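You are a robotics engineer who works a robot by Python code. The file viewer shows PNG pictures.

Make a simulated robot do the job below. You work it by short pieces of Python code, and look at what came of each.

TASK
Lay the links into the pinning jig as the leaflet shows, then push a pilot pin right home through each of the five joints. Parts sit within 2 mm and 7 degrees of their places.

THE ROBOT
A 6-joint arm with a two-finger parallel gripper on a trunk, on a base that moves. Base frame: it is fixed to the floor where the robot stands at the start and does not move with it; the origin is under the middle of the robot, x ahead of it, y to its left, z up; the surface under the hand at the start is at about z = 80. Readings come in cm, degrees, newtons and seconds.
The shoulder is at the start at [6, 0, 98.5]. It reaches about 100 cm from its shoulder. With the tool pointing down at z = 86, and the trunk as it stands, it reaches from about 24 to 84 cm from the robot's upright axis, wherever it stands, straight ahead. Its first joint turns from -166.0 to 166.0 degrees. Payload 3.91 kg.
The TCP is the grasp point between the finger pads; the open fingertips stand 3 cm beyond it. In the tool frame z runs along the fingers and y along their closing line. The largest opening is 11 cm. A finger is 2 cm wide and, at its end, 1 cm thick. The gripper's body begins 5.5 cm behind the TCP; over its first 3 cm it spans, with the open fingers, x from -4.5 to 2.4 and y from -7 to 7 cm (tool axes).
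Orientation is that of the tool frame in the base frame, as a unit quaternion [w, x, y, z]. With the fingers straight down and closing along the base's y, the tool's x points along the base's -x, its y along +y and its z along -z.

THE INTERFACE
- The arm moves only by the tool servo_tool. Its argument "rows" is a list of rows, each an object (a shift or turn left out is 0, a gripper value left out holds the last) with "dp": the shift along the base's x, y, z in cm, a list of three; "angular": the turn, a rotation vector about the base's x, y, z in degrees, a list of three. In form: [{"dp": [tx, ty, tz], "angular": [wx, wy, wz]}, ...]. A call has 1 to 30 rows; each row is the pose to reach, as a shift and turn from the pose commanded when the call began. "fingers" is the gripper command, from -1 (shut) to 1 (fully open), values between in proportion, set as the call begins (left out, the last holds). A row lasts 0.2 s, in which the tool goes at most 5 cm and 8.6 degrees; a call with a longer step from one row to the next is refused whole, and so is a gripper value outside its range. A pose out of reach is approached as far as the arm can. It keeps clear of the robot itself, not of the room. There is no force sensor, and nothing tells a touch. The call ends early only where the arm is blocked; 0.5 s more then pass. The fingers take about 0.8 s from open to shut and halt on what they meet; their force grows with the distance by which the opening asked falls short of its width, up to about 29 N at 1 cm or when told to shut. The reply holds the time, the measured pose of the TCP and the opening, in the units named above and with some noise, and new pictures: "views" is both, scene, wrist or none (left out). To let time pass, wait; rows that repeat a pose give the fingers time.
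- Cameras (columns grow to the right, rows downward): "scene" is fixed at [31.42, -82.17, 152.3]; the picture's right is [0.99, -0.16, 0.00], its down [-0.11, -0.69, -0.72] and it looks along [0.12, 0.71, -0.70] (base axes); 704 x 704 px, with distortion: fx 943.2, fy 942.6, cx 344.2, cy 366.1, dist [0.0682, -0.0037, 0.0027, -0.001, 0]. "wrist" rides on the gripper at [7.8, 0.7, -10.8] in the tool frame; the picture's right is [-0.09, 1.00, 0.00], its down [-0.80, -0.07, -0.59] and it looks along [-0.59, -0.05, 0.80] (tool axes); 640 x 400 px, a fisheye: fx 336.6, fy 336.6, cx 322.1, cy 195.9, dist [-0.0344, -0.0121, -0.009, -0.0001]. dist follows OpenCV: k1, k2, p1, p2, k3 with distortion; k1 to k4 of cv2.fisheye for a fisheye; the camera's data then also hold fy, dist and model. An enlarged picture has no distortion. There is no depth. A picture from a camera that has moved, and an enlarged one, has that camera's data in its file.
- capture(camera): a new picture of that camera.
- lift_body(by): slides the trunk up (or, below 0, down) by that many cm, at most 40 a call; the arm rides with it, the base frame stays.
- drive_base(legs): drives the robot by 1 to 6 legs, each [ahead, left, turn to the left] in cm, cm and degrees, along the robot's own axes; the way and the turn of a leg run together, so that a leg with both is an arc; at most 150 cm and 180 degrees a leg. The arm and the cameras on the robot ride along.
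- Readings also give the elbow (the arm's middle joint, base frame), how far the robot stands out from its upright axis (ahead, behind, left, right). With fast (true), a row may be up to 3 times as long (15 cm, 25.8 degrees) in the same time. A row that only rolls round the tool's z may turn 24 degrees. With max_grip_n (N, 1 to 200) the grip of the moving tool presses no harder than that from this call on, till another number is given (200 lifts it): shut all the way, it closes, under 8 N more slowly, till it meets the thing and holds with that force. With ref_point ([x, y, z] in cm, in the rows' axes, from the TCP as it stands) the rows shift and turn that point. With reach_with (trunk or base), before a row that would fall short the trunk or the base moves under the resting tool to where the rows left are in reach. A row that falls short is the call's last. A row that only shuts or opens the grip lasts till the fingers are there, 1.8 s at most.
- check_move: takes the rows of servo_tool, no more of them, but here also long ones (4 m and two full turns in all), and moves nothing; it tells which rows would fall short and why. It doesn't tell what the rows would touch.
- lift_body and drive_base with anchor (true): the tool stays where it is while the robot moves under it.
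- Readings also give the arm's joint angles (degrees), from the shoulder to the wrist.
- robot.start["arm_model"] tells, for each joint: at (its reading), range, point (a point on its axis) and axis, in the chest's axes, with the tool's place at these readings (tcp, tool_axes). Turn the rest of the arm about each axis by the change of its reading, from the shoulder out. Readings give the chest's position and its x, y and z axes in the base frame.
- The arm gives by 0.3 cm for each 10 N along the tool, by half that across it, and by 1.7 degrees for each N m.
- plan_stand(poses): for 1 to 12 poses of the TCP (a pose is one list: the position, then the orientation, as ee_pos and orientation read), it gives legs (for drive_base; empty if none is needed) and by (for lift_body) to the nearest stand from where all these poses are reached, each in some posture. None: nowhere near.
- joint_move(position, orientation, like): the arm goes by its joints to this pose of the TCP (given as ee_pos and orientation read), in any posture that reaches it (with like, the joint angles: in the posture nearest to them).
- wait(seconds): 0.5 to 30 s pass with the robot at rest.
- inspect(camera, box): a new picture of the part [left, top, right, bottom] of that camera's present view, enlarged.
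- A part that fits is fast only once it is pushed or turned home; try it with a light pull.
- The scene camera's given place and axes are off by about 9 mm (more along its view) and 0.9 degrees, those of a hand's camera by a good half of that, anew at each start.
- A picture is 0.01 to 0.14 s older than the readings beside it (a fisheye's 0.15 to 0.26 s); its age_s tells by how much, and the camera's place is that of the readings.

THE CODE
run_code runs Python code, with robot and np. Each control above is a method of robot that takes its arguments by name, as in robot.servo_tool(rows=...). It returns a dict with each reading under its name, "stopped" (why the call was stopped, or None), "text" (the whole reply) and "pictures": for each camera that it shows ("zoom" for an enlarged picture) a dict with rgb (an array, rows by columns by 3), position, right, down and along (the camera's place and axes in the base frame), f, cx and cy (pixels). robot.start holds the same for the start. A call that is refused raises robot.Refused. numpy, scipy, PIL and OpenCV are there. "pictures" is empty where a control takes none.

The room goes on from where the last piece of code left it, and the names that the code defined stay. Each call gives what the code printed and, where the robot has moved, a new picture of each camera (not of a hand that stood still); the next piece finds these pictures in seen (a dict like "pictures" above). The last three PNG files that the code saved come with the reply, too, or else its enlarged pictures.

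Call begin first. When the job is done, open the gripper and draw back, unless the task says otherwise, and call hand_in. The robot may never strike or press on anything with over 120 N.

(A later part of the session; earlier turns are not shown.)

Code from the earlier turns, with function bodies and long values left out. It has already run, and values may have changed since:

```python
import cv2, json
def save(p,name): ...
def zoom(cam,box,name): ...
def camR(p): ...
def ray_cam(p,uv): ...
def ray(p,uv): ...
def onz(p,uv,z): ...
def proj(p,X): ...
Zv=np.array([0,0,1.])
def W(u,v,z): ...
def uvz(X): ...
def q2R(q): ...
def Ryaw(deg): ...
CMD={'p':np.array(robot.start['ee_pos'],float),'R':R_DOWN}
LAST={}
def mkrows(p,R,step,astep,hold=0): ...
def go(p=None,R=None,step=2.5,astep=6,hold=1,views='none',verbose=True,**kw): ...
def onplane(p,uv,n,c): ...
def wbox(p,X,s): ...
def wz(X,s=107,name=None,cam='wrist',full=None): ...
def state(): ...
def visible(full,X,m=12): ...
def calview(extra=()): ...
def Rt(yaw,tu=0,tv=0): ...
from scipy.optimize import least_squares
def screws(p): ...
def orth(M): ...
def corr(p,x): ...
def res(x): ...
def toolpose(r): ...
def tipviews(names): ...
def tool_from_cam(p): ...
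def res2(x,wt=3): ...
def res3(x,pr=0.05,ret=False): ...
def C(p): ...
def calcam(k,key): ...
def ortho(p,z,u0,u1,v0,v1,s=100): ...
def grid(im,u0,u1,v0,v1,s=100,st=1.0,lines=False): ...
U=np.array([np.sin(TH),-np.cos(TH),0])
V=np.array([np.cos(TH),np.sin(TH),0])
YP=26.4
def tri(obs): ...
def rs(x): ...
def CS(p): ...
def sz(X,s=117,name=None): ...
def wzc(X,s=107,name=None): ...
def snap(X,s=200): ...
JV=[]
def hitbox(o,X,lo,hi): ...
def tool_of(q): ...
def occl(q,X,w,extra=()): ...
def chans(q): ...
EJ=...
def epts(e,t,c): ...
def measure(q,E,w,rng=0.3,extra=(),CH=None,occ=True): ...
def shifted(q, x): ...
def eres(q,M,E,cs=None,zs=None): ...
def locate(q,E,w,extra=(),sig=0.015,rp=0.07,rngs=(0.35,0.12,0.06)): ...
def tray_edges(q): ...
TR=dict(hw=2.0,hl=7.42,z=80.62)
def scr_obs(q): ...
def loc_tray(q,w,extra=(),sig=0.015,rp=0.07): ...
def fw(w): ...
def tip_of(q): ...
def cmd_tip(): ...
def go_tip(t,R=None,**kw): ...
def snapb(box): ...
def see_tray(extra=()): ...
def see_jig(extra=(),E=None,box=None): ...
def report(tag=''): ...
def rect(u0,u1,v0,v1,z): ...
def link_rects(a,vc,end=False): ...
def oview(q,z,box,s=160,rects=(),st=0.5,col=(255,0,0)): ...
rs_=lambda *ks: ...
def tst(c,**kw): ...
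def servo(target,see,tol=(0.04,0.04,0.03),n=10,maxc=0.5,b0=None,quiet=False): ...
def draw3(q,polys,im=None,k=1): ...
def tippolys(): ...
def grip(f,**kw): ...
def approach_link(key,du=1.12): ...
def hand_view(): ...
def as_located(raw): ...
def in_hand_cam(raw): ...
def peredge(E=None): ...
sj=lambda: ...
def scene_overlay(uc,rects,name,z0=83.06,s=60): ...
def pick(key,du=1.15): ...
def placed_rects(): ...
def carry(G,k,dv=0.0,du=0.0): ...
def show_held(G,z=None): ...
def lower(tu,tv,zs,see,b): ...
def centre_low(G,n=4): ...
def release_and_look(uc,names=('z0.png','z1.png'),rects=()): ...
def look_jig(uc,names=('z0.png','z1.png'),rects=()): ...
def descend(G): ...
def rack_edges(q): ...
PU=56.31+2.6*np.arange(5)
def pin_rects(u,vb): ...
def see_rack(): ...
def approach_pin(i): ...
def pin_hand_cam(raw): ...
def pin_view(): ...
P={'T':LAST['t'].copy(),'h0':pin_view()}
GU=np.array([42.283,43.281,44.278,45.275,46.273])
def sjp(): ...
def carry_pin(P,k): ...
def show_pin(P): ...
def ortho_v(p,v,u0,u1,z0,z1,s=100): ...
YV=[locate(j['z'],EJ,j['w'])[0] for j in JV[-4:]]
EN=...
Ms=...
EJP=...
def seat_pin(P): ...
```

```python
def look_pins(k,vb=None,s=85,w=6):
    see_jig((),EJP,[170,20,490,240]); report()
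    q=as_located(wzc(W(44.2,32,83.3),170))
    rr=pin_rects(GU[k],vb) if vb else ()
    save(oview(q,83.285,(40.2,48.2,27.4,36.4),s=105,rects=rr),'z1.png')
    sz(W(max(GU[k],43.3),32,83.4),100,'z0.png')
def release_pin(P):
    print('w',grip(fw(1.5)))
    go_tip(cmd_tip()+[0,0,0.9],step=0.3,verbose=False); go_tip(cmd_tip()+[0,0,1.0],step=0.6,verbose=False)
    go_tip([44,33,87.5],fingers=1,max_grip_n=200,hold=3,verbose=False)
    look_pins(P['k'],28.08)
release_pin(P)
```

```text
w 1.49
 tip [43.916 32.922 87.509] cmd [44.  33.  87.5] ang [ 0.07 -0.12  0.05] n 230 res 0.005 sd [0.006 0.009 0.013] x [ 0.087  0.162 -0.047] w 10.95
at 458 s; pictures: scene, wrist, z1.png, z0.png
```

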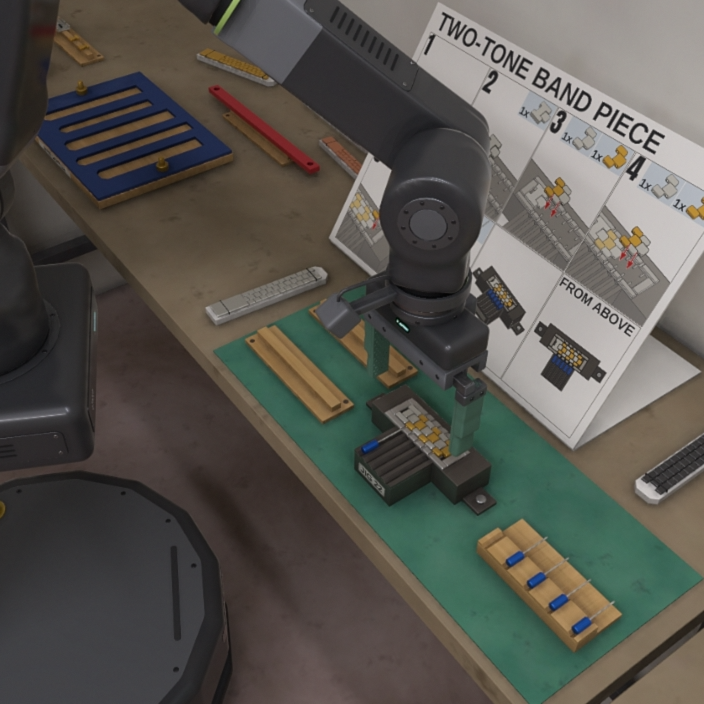

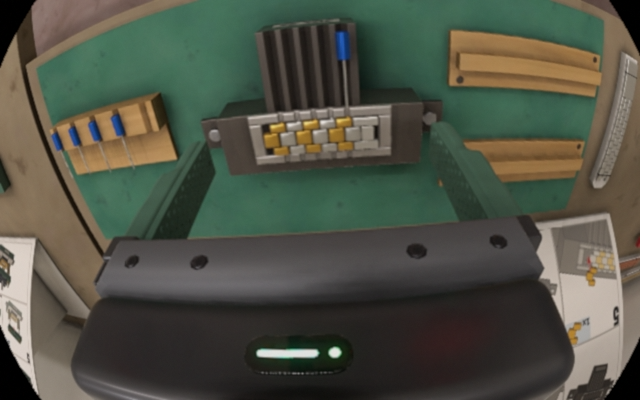

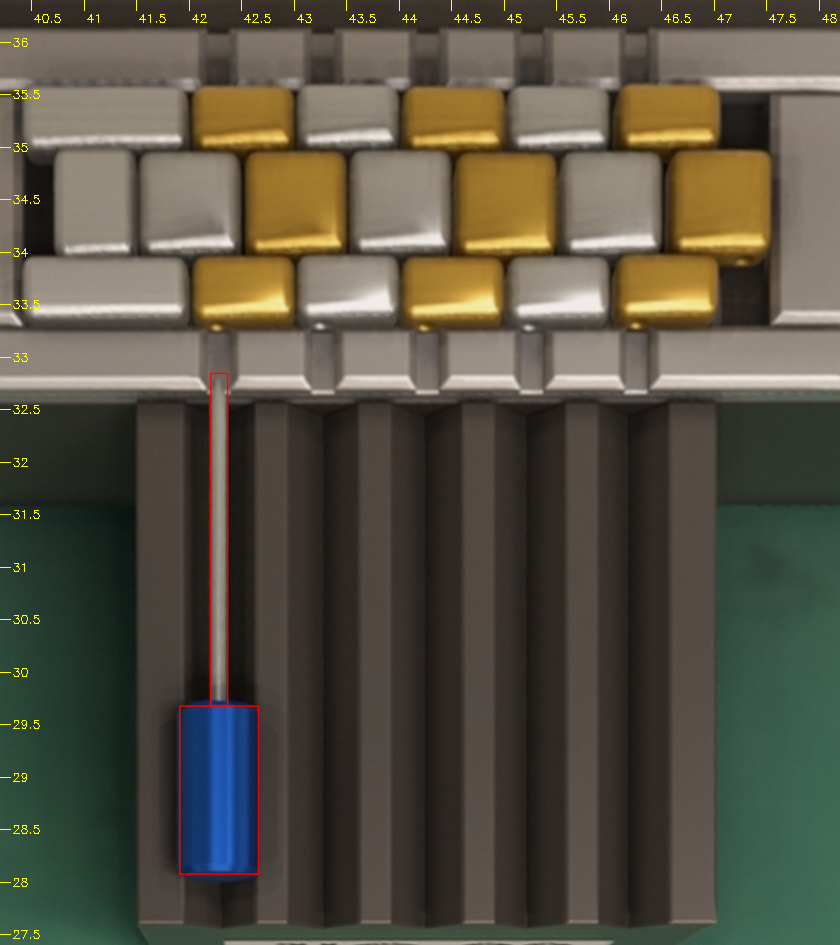

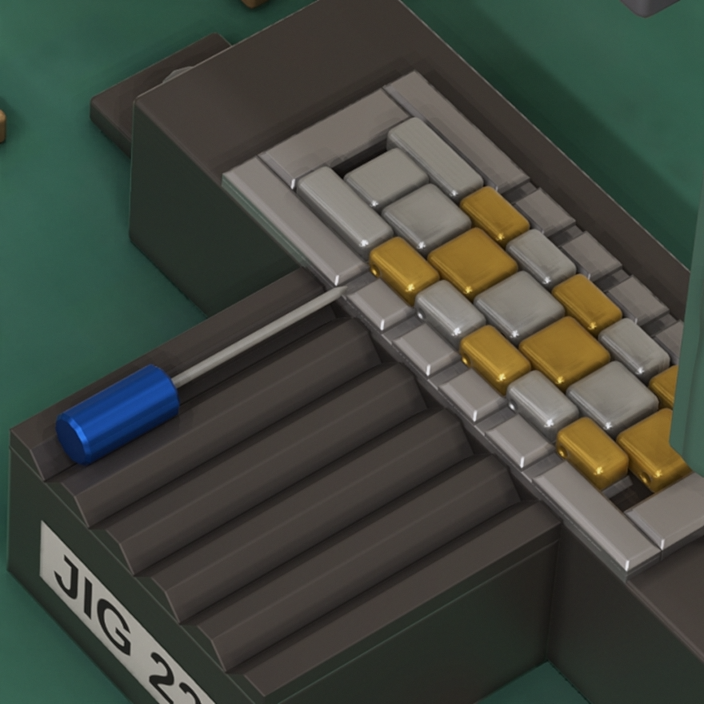

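```python
ZP=83.31
def sjq(): return see_jig((),EJP,[170,20,490,240])
def behind(k,vb=28.05):
    tg=np.array([GU[k],vb-1.04-0.4,ZP])
    go_tip([tg[0],tg[1],85.2],Rt(YP),fingers=-1,max_grip_n=20,hold=3,verbose=False); print('w',grip(-1))
    go_tip(tg+[0,0,1.0],step=0.5,verbose=False); sjq(); report(); b=LAST['t']-cmd_tip(); assert np.abs(b).max()<0.45 and LAST['res']<0.015
    go_tip(tg-b+[0,0,0.3],step=0.3,verbose=False); sjq(); report(); b=(b+LAST['t']-cmd_tip())/2
    go_tip(tg-b,step=0.3,verbose=False); servo(tg,sjq,tol=(0.08,0.12,0.06),b0=b,n=6)
PB={}
def push(k,vs,maxlag=0.25,new=False):
    if new: PB['bs']=[LAST['bias'].copy()]; PB['bv']=LAST['bias'][1]
    bs=PB['bs']
    for v in vs:
        bm=np.average(bs,0,0.7**np.arange(len(bs))[::-1])
        go_tip(np.array([GU[k],v,ZP])-[bm[0],PB['bv'],bm[2]],step=0.1,verbose=False,hold=0); t,R=sjq()
        lag=v-t[1]; print('  v%.2f'%v,'tip',t,'lag %.2f'%lag,'ang',uvz((R*CMD['R'].inv()).as_rotvec(degrees=True)).round(2),LAST['n'],round(LAST['res'],3),LAST['sd'][:3])
        assert LAST['res']<0.02 and LAST['n']>20
        if lag>maxlag: print('resistance'); return False
        if lag<0.12: bs.append(t-cmd_tip())
    return True
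behind(0)
sz(W(GU[0],30,83.4),100,'z0.png')
push(0,np.arange(26.9,28.51,0.2),new=True)
sz(W(GU[0]+1,32,83.4),100,'z1.png'); save(LAST['q'],'z2.png')
```

```text
w 0.0
 tip [42.234 26.643 84.275] cmd [42.283 26.61  84.31 ] ang [-0.09  0.11 -0.  ] n 47 res 0.004 sd [0.019 0.031 0.052] x [ 0.043 -0.052 -0.027] w 0.0
 tip [42.284 26.572 83.623] cmd [42.332 26.577 83.645] ang [-0.07  0.03 -0.06] n 42 res 0.003 sd [0.02  0.032 0.051] x [ 0.014  0.1   -0.023] w 0.0
   tip [42.363 26.67  83.396] cmd [42.331 26.596 83.338] ang [-0.09  0.07 -0.1 ] n 42 res 0.005 sd [0.02  0.032 0.052] x [-0.035  0.093 -0.127] w 0.0
   tip [42.193 26.528 83.289] cmd [42.284 26.561 83.288] ang [-0.12  0.08 -0.02] n 44 res 0.004 sd [0.019 0.032 0.05 ] x [-0.009 -0.012 -0.14 ] w 0.0
   tip [42.298 26.571 83.288] cmd [42.325 26.598 83.297] ang [-0.03  0.1  -0.02] n 41 res 0.003 sd [0.02  0.032 0.05 ] x [-0.066 -0.009 -0.033] w 0.0
  v26.90 tip [42.271 26.889 83.28 ] lag 0.01 ang [-0.11  0.07 -0.01] 45 0.004 [0.019 0.031 0.05 ]
  v27.10 tip [42.185 27.132 83.3  ] lag -0.03 ang [ 0.08  0.09 -0.05] 53 0.004 [0.018 0.028 0.047]
  v27.30 tip [42.228 27.317 83.294] lag -0.02 ang [-0.16  0.09  0.  ] 51 0.005 [0.019 0.029 0.049]
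  v27.50 tip [42.345 27.521 83.316] lag -0.02 ang [-0.06  0.05 -0.07] 52 0.004 [0.018 0.027 0.047]
  v27.70 tip [42.381 27.744 83.304] lag -0.04 ang [-0.07  0.01 -0.09] 60 0.004 [0.016 0.023 0.042]
  v27.90 tip [42.311 27.894 83.238] lag 0.01 ang [-0.03  0.12 -0.04] 65 0.003 [0.016 0.021 0.041]
  v28.10 tip [42.249 28.092 83.314] lag 0.01 ang [-0.06  0.04 -0.03] 69 0.004 [0.016 0.021 0.042]
  v28.30 tip [42.288 28.302 83.36 ] lag -0.00 ang [-0.08  0.09 -0.06] 73 0.003 [0.014 0.02  0.039]
  v28.50 tip [42.194 28.521 83.282] lag -0.02 ang [-0.05  0.09 -0.04] 83 0.004 [0.014 0.019 0.038]
at 481 s; pictures: scene, wrist, z0.png, z1.png, z2.png
```

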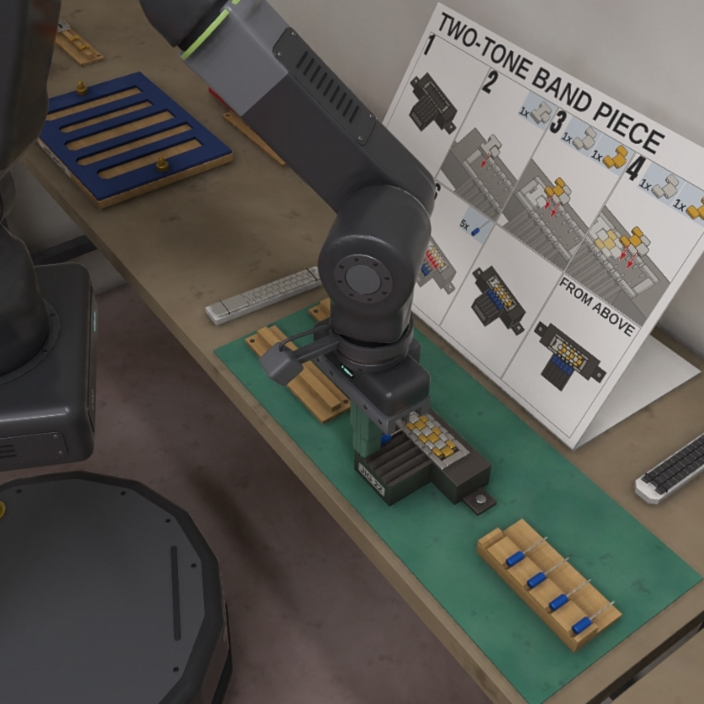

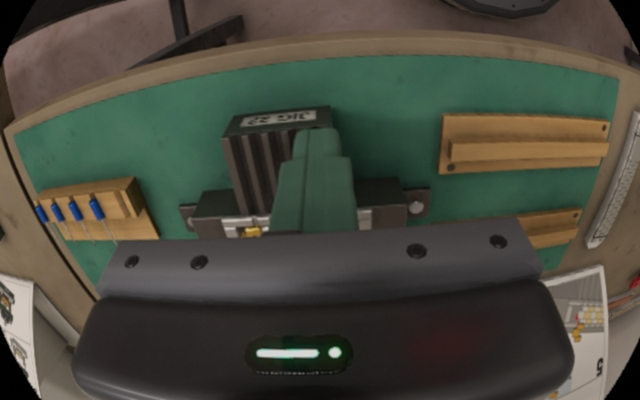

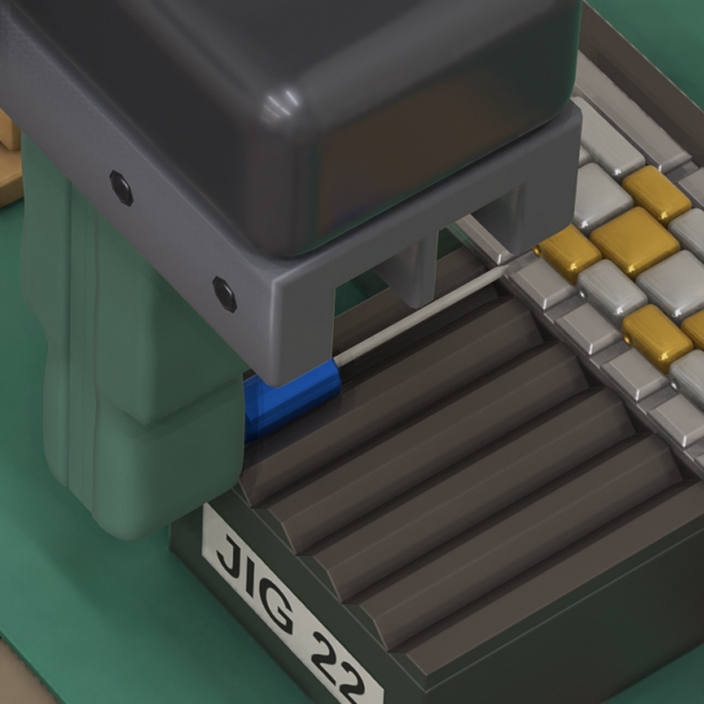

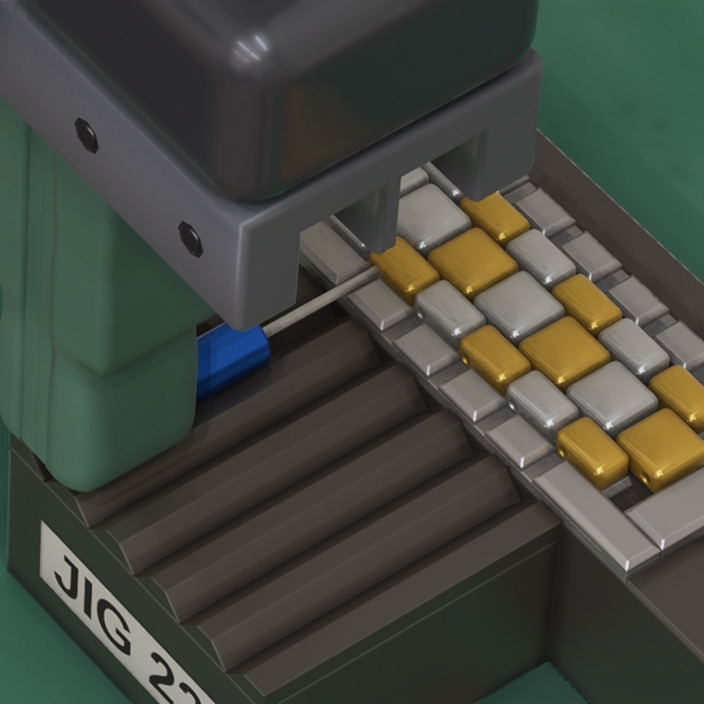

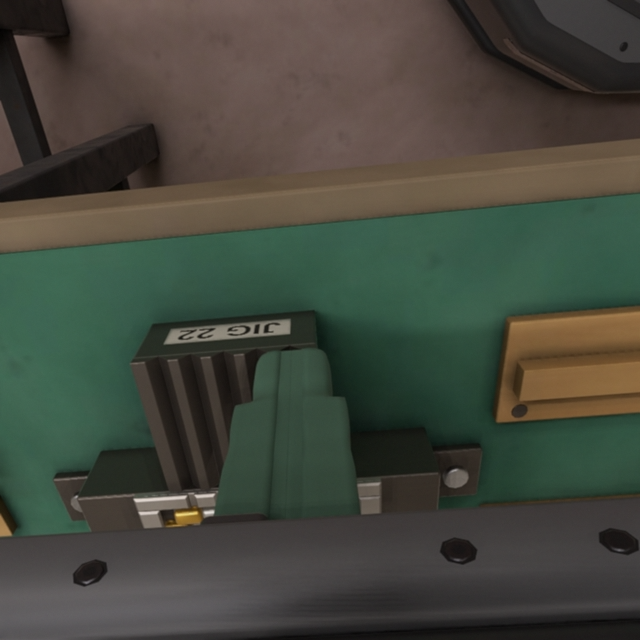

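```python
push(0,list(np.arange(28.7,29.91,0.2))+[30.0,30.1,30.2,30.3],maxlag=0.2)
sz(W(GU[0]+1,32,83.4),100,'z1.png')
```

```text
v28.70 tip [42.304 28.714 83.375] lag -0.01 ang [-0.12  0.11  0.01] 83 0.004 [0.014 0.018 0.039]
  v28.90 tip [42.281 28.907 83.261] lag -0.01 ang [-0.02  0.07 -0.08] 84 0.003 [0.013 0.018 0.038]
  v29.10 tip [42.273 29.19  83.288] lag -0.09 ang [-0.12  0.08 -0.06] 89 0.004 [0.013 0.017 0.036]
  v29.30 tip [42.308 29.422 83.362] lag -0.12 ang [-0.16  0.09 -0.05] 90 0.004 [0.011 0.014 0.032]
  v29.50 tip [42.291 29.578 83.334] lag -0.08 ang [-0.04  0.11 -0.01] 100 0.005 [0.009 0.013 0.029]
  v29.70 tip [42.272 29.763 83.294] lag -0.06 ang [-0.1   0.07 -0.06] 102 0.004 [0.008 0.011 0.025]
  v29.90 tip [42.289 29.864 83.313] lag 0.04 ang [-0.02  0.06 -0.07] 103 0.004 [0.008 0.011 0.025]
  v30.00 tip [42.302 29.967 83.338] lag 0.03 ang [-0.04  0.08 -0.04] 110 0.004 [0.008 0.011 0.025]
  v30.10 tip [42.323 30.058 83.316] lag 0.04 ang [-0.21  0.08 -0.1 ] 110 0.004 [0.008 0.011 0.026]
  v30.20 tip [42.224 30.067 83.352] lag 0.13 ang [-0.2   0.02 -0.07] 113 0.004 [0.008 0.01  0.024]
  v30.30 tip [42.223 30.077 83.352] lag 0.22 ang [-0.47  0.11 -0.08] 112 0.004 [0.008 0.01  0.025]
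resistance
at 496 s; pictures: scene, wrist, z1.png
```

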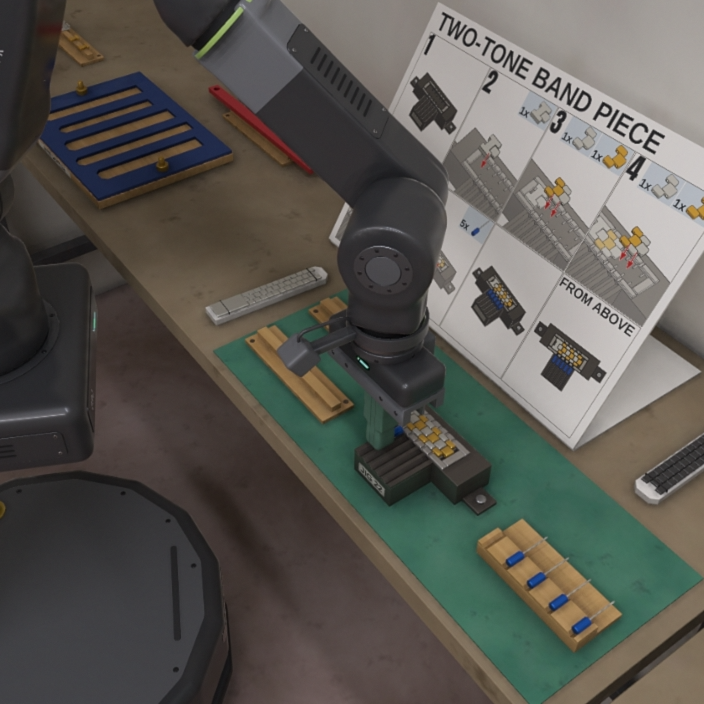

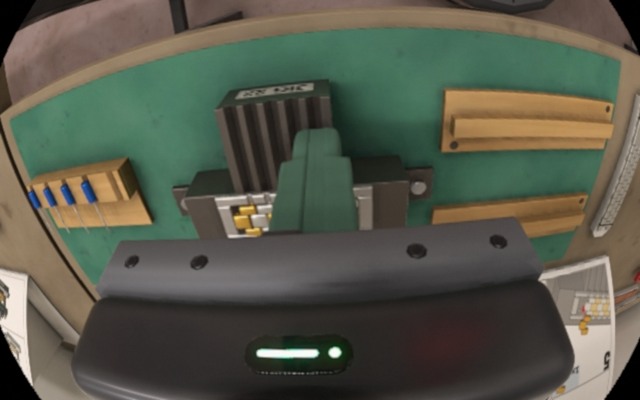

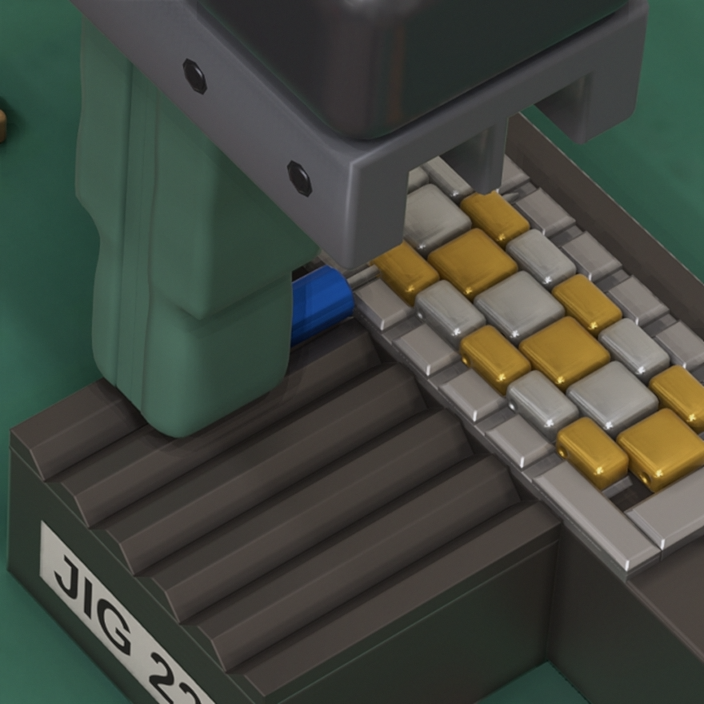

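```python
def back_and_look(k):
    go_tip(cmd_tip()+[0,-0.4,0],step=0.1,verbose=False,hold=0); go_tip(cmd_tip()+[0,-0.5,0],step=0.25,verbose=False,hold=0)
    go_tip(cmd_tip()+[0,0,2],step=0.7,verbose=False)
    go_tip([44,36,87.5],fingers=1,max_grip_n=200,hold=3,verbose=False)
    see_jig((),EJP,[170,0,490,240]); report()
    q=as_located(wzc(W(44.2,33.6,83.3),130))
    save(oview(q,83.285,(40.2,48.2,30.4,36.6),s=130,rects=pin_rects(GU[k],31.06)),'z1.png')
    sz(W(44,33.5,83.4),90,'z0.png')
back_and_look(0)
```

```text
tip [43.916 36.206 87.636] cmd [44.  36.  87.5] ang [ 0.01 -0.01 -0.1 ] n 218 res 0.003 sd [0.007 0.009 0.016] x [-0.013  0.066 -0.01 ] w 10.99
at 501 s; pictures: scene, wrist, z1.png, z0.png
```

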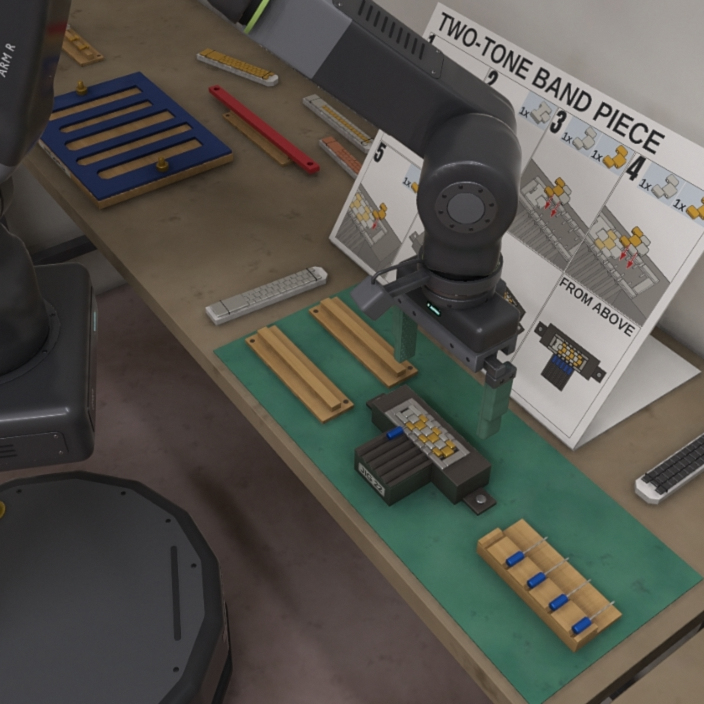

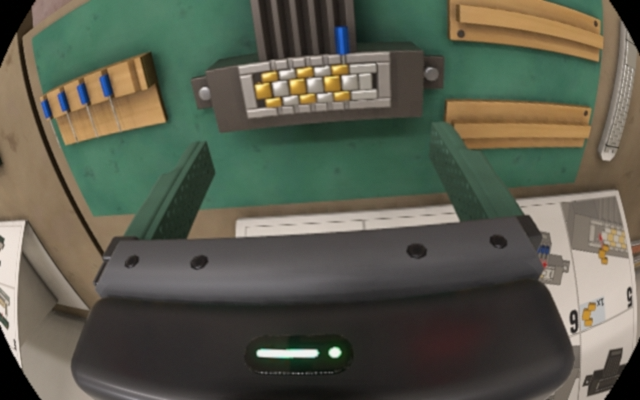

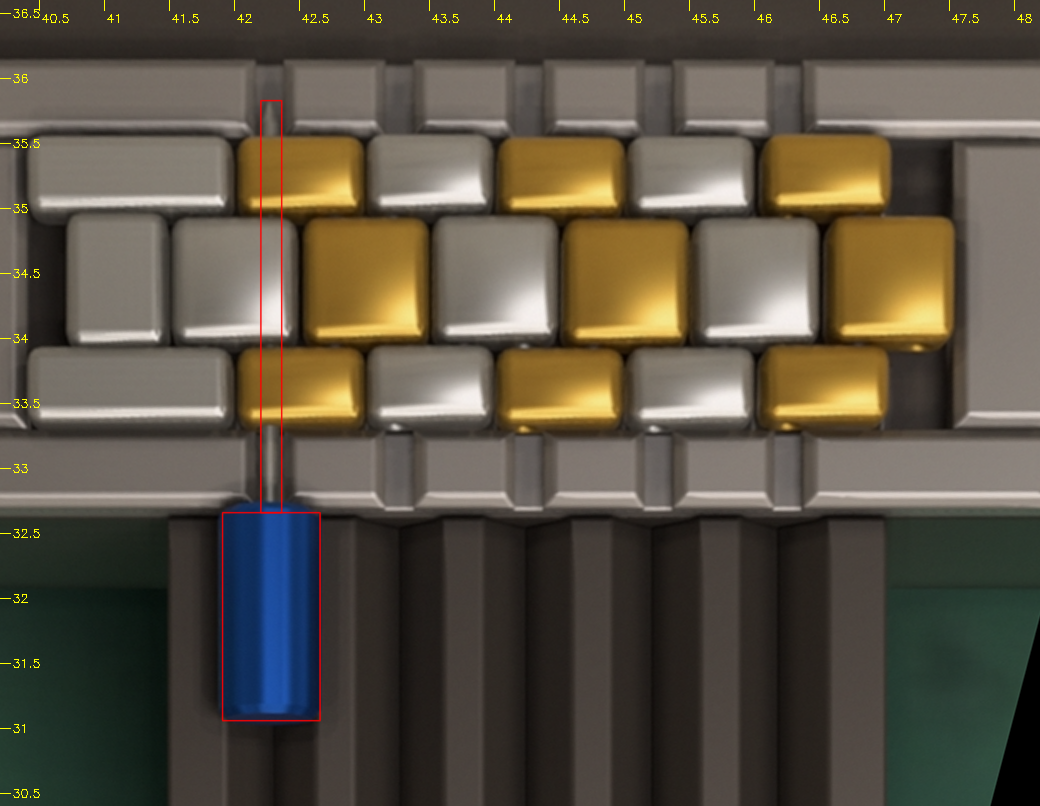

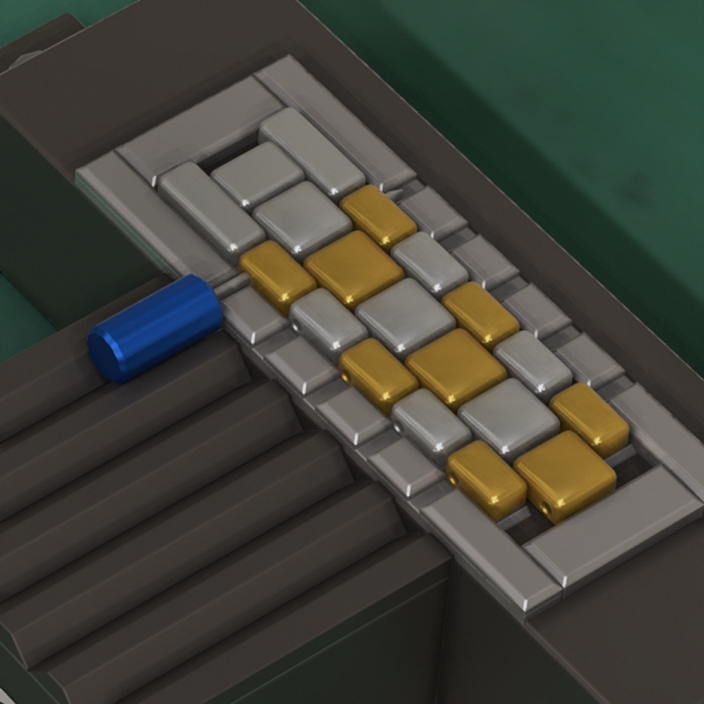

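```python
EJP=[dict(e,iv=[(28,30.8)]) if e['n'][:2] in('rf','rr') else e for e in EJP]
def pick_pin(i):
    approach_pin(i)
    print('w',grip(-1,max_grip_n=10)); see_rack(); report()
    P={'T':LAST['t'].copy(),'h0':pin_view()}
    sz(W(PU[i],33,82.2),80,'z2.png')
    assert 0.6<LAST['w']<0.85
    return P
P=pick_pin(1); carry_pin(P,1)
```

```text
w 1.75
 tip [58.721 32.389 82.996] cmd [58.91 32.38 83.05] ang [-0.19  0.09 -0.03] n 47 res 0.002 sd [0.012 0.011 0.022] x [-0.069 -0.067 -0.004] w 1.75
 tip [59.016 32.441 82.368] cmd [59.099 32.371 82.404] ang [-0.2   0.15 -0.06] n 46 res 0.001 sd [0.011 0.01  0.021] x [-0.085  0.124  0.04 ] w 1.75
   tip [58.894 32.392 82.106] cmd [59.046 32.341 82.095] ang [-0.22  0.11 -0.08] n 45 res 0.001 sd [0.012 0.011 0.021] x [ 0.07   0.084 -0.028] w 1.75
   tip [58.889 32.264 82.003] cmd [59.055 32.334 82.062] ang [-0.27  0.13  0.01] n 44 res 0.003 sd [0.013 0.011 0.022] x [-0.034  0.068  0.015] w 1.75
   tip [58.855 32.288 82.089] cmd [59.065 32.387 82.084] ang [-0.25 -0.03 -0.05] n 44 res 0.003 sd [0.013 0.011 0.023] x [0.061 0.057 0.035] w 1.75
   tip [58.86  32.405 81.986] cmd [59.087 32.423 82.068] ang [-0.3   0.1  -0.05] n 44 res 0.002 sd [0.013 0.011 0.022] x [-0.072  0.005  0.092] w 1.75
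   tip [58.964 32.436 81.981] cmd [59.105 32.414 82.091] ang [-0.24  0.11 -0.03] n 45 res 0.002 sd [0.012 0.011 0.021] x [ 0.01  -0.101 -0.011] w 1.75
   tip [59.002 32.408 82.078] cmd [59.087 32.395 82.115] ang [-0.25  0.07 -0.08] n 46 res 0.001 sd [0.011 0.01  0.02 ] x [-0.082 -0.014 -0.073] w 1.75
   tip [58.962 32.427 82.058] cmd [59.057 32.386 82.106] ang [-0.11  0.11 -0.09] n 45 res 0.001 sd [0.012 0.011 0.021] x [-0.036 -0.037  0.028] w 1.75
   tip [58.916 32.456 82.058] cmd [59.04  32.371 82.103] ang [-0.11  0.11 -0.09] n 45 res 0.001 sd [0.012 0.011 0.021] x [-0.054 -0.021  0.028] w 1.75
w 0.69
 tip [58.883 32.473 82.079] cmd [59.04  32.371 82.103] ang [-0.02  0.15  0.02] n 50 res 0.002 sd [0.009 0.01  0.019] x [-0.098  0.035  0.006] w 0.69
 tip [43.092 29.284 84.272] cmd [43.281 29.293 84.299] ang [-0.16  0.15 -0.07] n 73 res 0.004 sd [0.009 0.012 0.028] x [-0.031  0.003  0.06 ] w 0.69
   tip [43.388 29.292 83.751] cmd [43.47  29.302 83.726] ang [-0.09  0.21  0.01] n 66 res 0.004 sd [0.009 0.013 0.03 ] x [-0.029  0.027 -0.05 ] w 0.69
   tip [43.348 29.317 83.647] cmd [43.408 29.302 83.696] ang [ 0.02  0.14 -0.07] n 69 res 0.003 sd [0.008 0.012 0.028] x [-0.03   0.134 -0.052] w 0.69
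   tip [43.26  29.309 83.742] cmd [43.377 29.291 83.72 ] ang [-0.06  0.16 -0.1 ] n 67 res 0.003 sd [0.01  0.014 0.032] x [-0.099  0.116 -0.025] w 0.69
at 528 s; pictures: scene, wrist, z2.png, z1.png, z0.png
```

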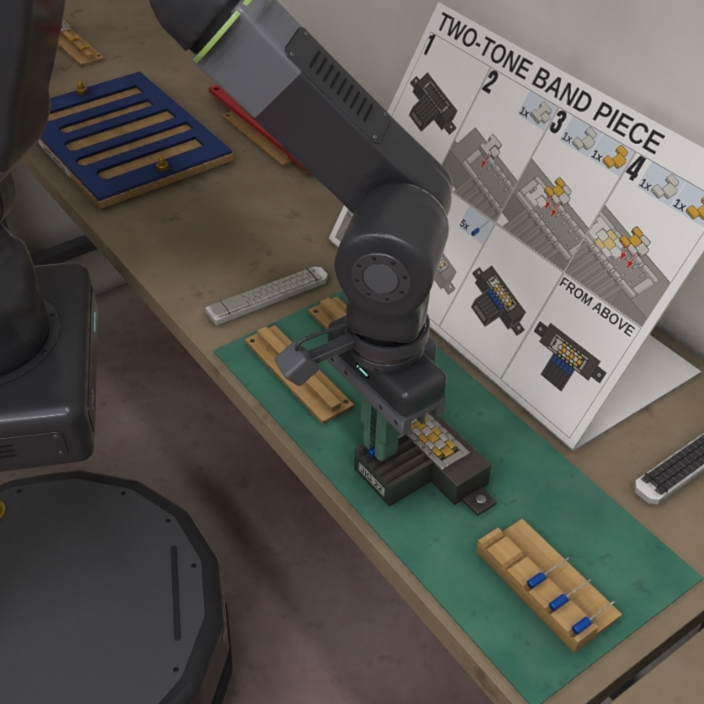

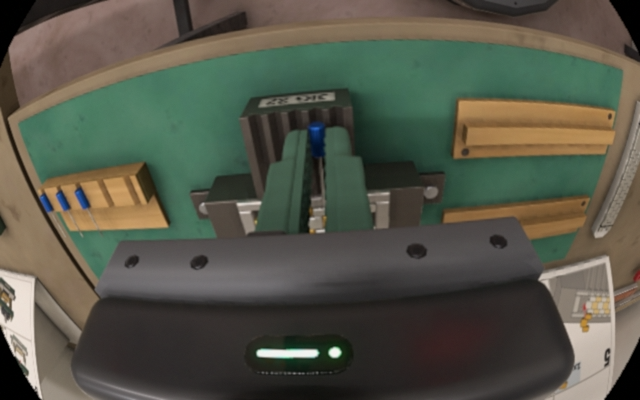

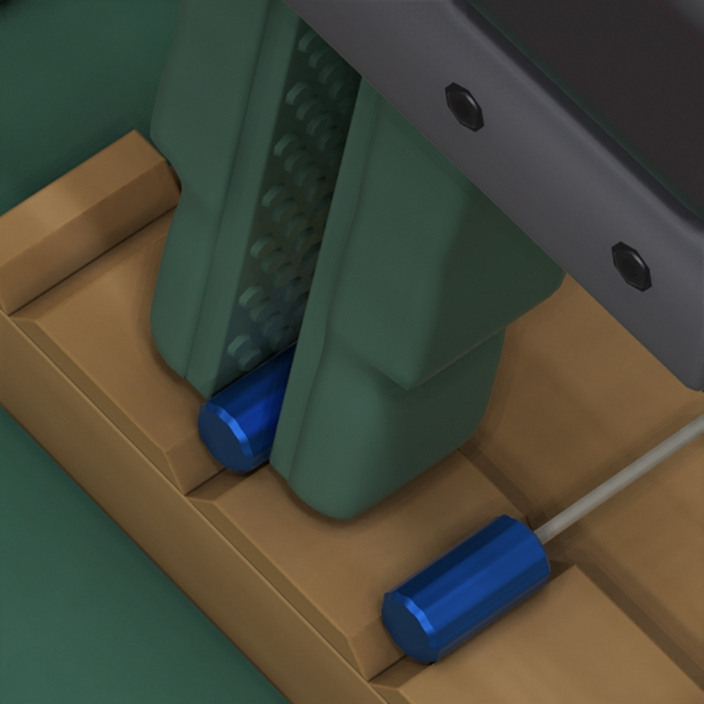

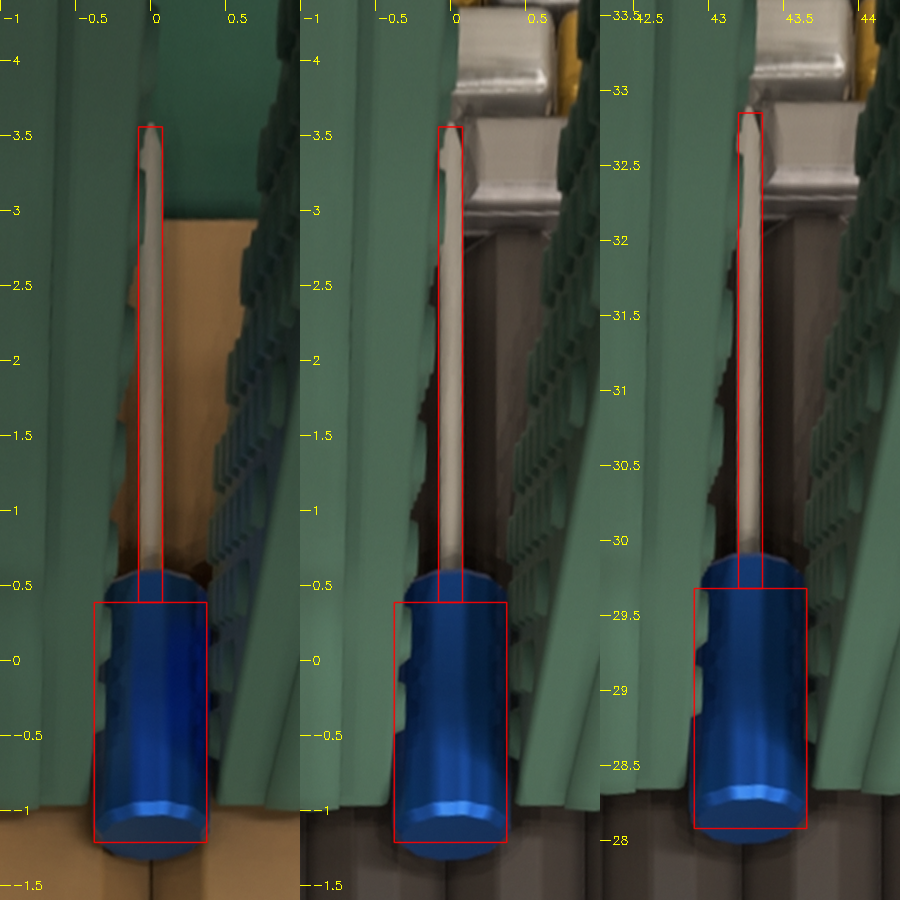

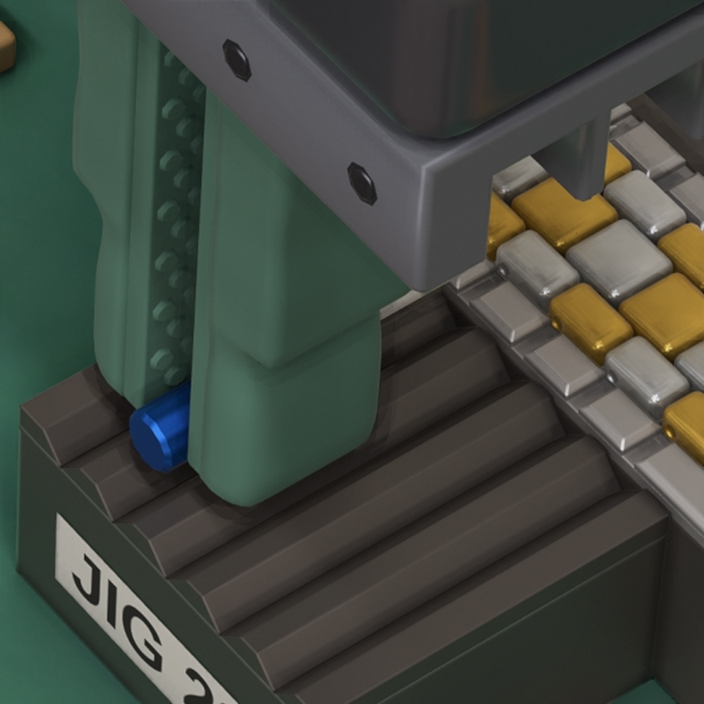

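```python
seat_pin(P); assert LAST['t'][2]<83.285-P['dz']+0.12; release_pin(P)
```

```text
z83.58 tip [43.301 29.268 83.664] cmd [43.385 29.285 83.583] ang [-0.05  0.2  -0.05] n 65 res 0.003 sd [0.01  0.013 0.03 ] x [-0.041  0.005 -0.023] w 0.69
  z83.46 tip [43.309 29.366 83.503] cmd [43.373 29.3   83.463] ang [-0.12  0.13 -0.08] n 66 res 0.003 sd [0.009 0.013 0.028] x [ 0.047  0.062 -0.055] w 0.69
  z83.36 tip [43.268 29.388 83.317] cmd [43.36  29.267 83.363] ang [-0.16  0.15 -0.1 ] n 68 res 0.003 sd [0.009 0.013 0.028] x [ 0.003  0.031 -0.105] w 0.69
  z83.28 tip [43.267 29.263 83.245] cmd [43.365 29.229 83.283] ang [-0.03  0.15 -0.05] n 67 res 0.003 sd [0.011 0.015 0.034] x [-0.123  0.103 -0.025] w 0.69
w 1.51
 tip [43.943 32.905 87.374] cmd [44.  33.  87.5] ang [-0.1   0.18  0.01] n 191 res 0.005 sd [0.006 0.009 0.014] x [ 0.052 -0.009  0.001] w 11.0
at 537 s; pictures: scene, wrist, z1.png, z0.png
```

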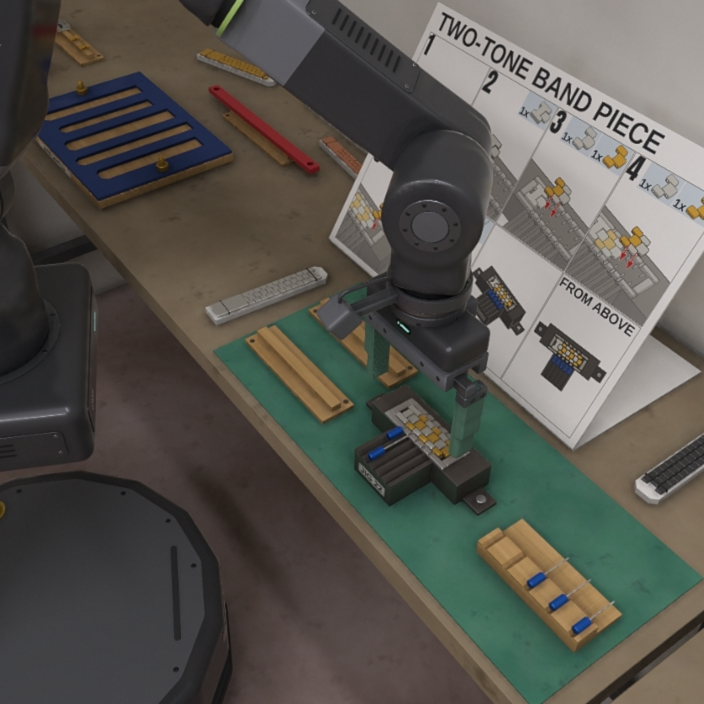

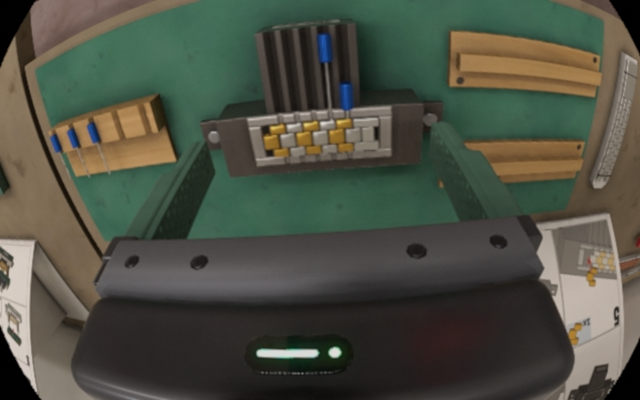

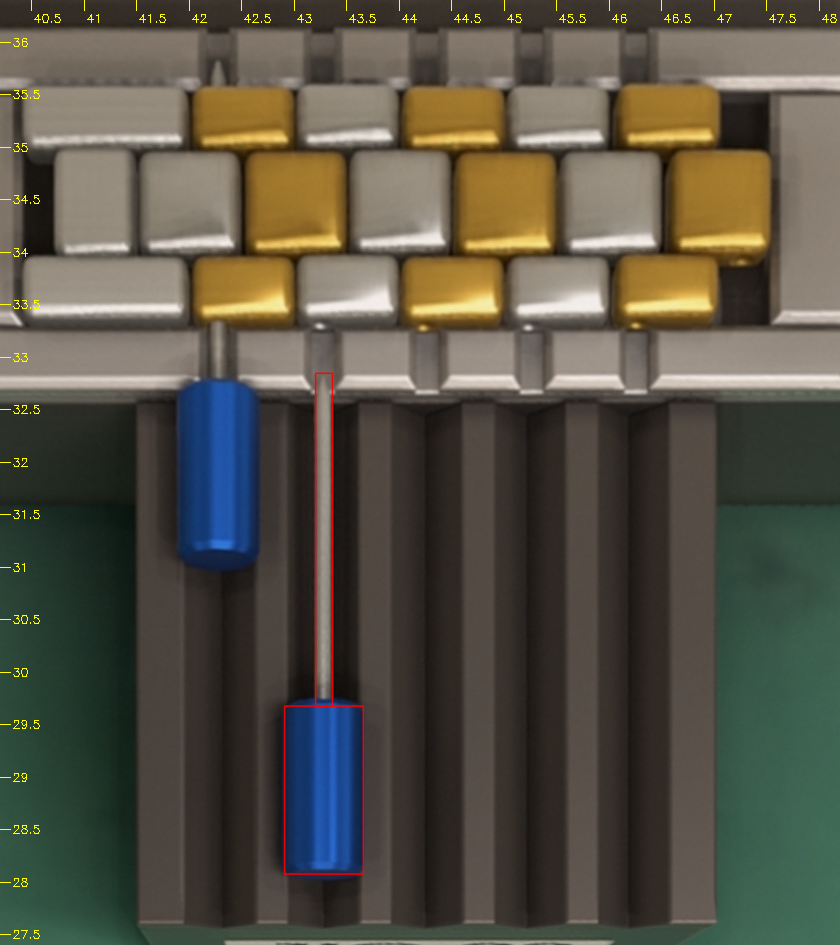

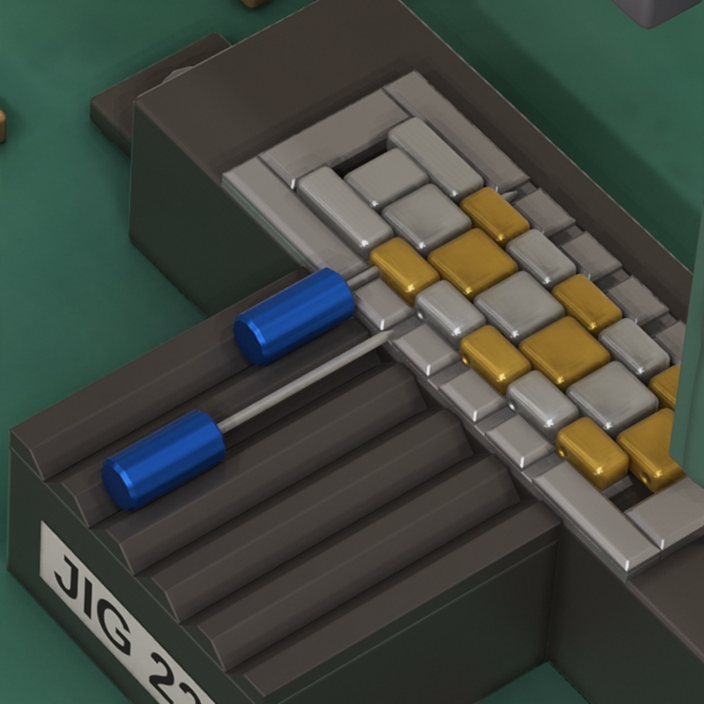

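```python
def drive(k):
    behind(k)
    ok=push(k,list(np.arange(26.9,29.91,0.2)),new=True)
    if ok: push(k,[30.0,30.1,30.2,30.3],maxlag=0.2)
    else: sz(W(GU[k]+1,32,83.4),100,'z2.png')
    back_and_look(k)
drive(1)
```

```text
w 0.0
 tip [43.15  26.665 84.366] cmd [43.281 26.61  84.31 ] ang [ 0.03 -0.04 -0.07] n 30 res 0.004 sd [0.023 0.037 0.06 ] x [0.016 0.063 0.004] w 0.0
 tip [43.276 26.565 83.504] cmd [43.412 26.555 83.554] ang [ 0.03  0.03 -0.04] n 26 res 0.001 sd [0.025 0.038 0.057] x [-0.122  0.193 -0.007] w 0.0
   tip [43.219 26.589 83.298] cmd [43.414 26.577 83.307] ang [ 0.    0.04 -0.05] n 27 res 0.001 sd [0.023 0.038 0.057] x [-0.084  0.122  0.022] w 0.0
  v26.90 tip [43.354 26.885 83.292] lag 0.01 ang [ 0.09  0.01 -0.09] 27 0.002 [0.023 0.038 0.057]
  v27.10 tip [43.312 27.057 83.288] lag 0.04 ang [ 0.01  0.07 -0.05] 27 0.003 [0.022 0.036 0.057]
  v27.30 tip [43.384 27.23  83.32 ] lag 0.07 ang [ 0.01  0.03 -0.07] 28 0.003 [0.022 0.035 0.056]
  v27.50 tip [43.184 27.462 83.284] lag 0.04 ang [-0.03 -0.05 -0.11] 31 0.003 [0.021 0.035 0.056]
  v27.70 tip [43.276 27.658 83.263] lag 0.04 ang [ 0.1   0.05 -0.04] 39 0.002 [0.017 0.025 0.045]
  v27.90 tip [43.285 27.966 83.316] lag -0.07 ang [ 0.07  0.09 -0.01] 49 0.002 [0.016 0.022 0.043]
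  v28.10 tip [43.31  28.055 83.389] lag 0.04 ang [ 0.08  0.02 -0.07] 50 0.002 [0.016 0.021 0.043]
  v28.30 tip [43.278 28.307 83.346] lag -0.01 ang [ 0.04  0.09 -0.03] 56 0.002 [0.013 0.019 0.037]
  v28.50 tip [43.306 28.458 83.222] lag 0.04 ang [ 0.06  0.07 -0.08] 61 0.003 [0.013 0.018 0.038]
  v28.70 tip [43.255 28.709 83.278] lag -0.01 ang [ 0.06  0.09 -0.04] 66 0.003 [0.011 0.016 0.034]
  v28.90 tip [43.299 28.935 83.327] lag -0.04 ang [ 0.12  0.1  -0.03] 68 0.002 [0.011 0.016 0.033]
  v29.10 tip [43.244 29.147 83.28 ] lag -0.05 ang [ 0.06  0.03 -0.07] 72 0.003 [0.01  0.015 0.032]
  v29.30 tip [43.185 29.418 83.223] lag -0.12 ang [-0.03  0.03 -0.09] 76 0.003 [0.009 0.012 0.028]
  v29.50 tip [43.259 29.546 83.274] lag -0.05 ang [-0.01 -0.03 -0.1 ] 78 0.003 [0.008 0.012 0.027]
  v29.70 tip [43.351 29.794 83.313] lag -0.09 ang [ 0.01  0.09 -0.03] 86 0.003 [0.006 0.01  0.023]
  v29.90 tip [43.317 29.913 83.353] lag -0.01 ang [ 0.03 -0.03 -0.08] 88 0.003 [0.006 0.01  0.023]
  v30.00 tip [43.3   30.047 83.305] lag -0.05 ang [ 0.03  0.06 -0.03] 94 0.003 [0.006 0.01  0.023]
  v30.10 tip [43.308 30.062 83.331] lag 0.04 ang [-0.13 -0.   -0.12] 95 0.003 [0.006 0.01  0.023]
  v30.20 tip [43.273 30.081 83.427] lag 0.12 ang [-0.25  0.09 -0.12] 95 0.004 [0.006 0.01  0.023]
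  v30.30 tip [43.301 30.08  83.385] lag 0.22 ang [-0.26  0.07 -0.12] 96 0.003 [0.006 0.01  0.024]
resistance
 tip [43.858 36.212 87.666] cmd [44.  36.  87.5] ang [ 0.03 -0.12 -0.16] n 184 res 0.003 sd [0.007 0.009 0.016] x [-0.031  0.028  0.015] w 10.99
at 575 s; pictures: scene, wrist, z1.png, z0.png
```

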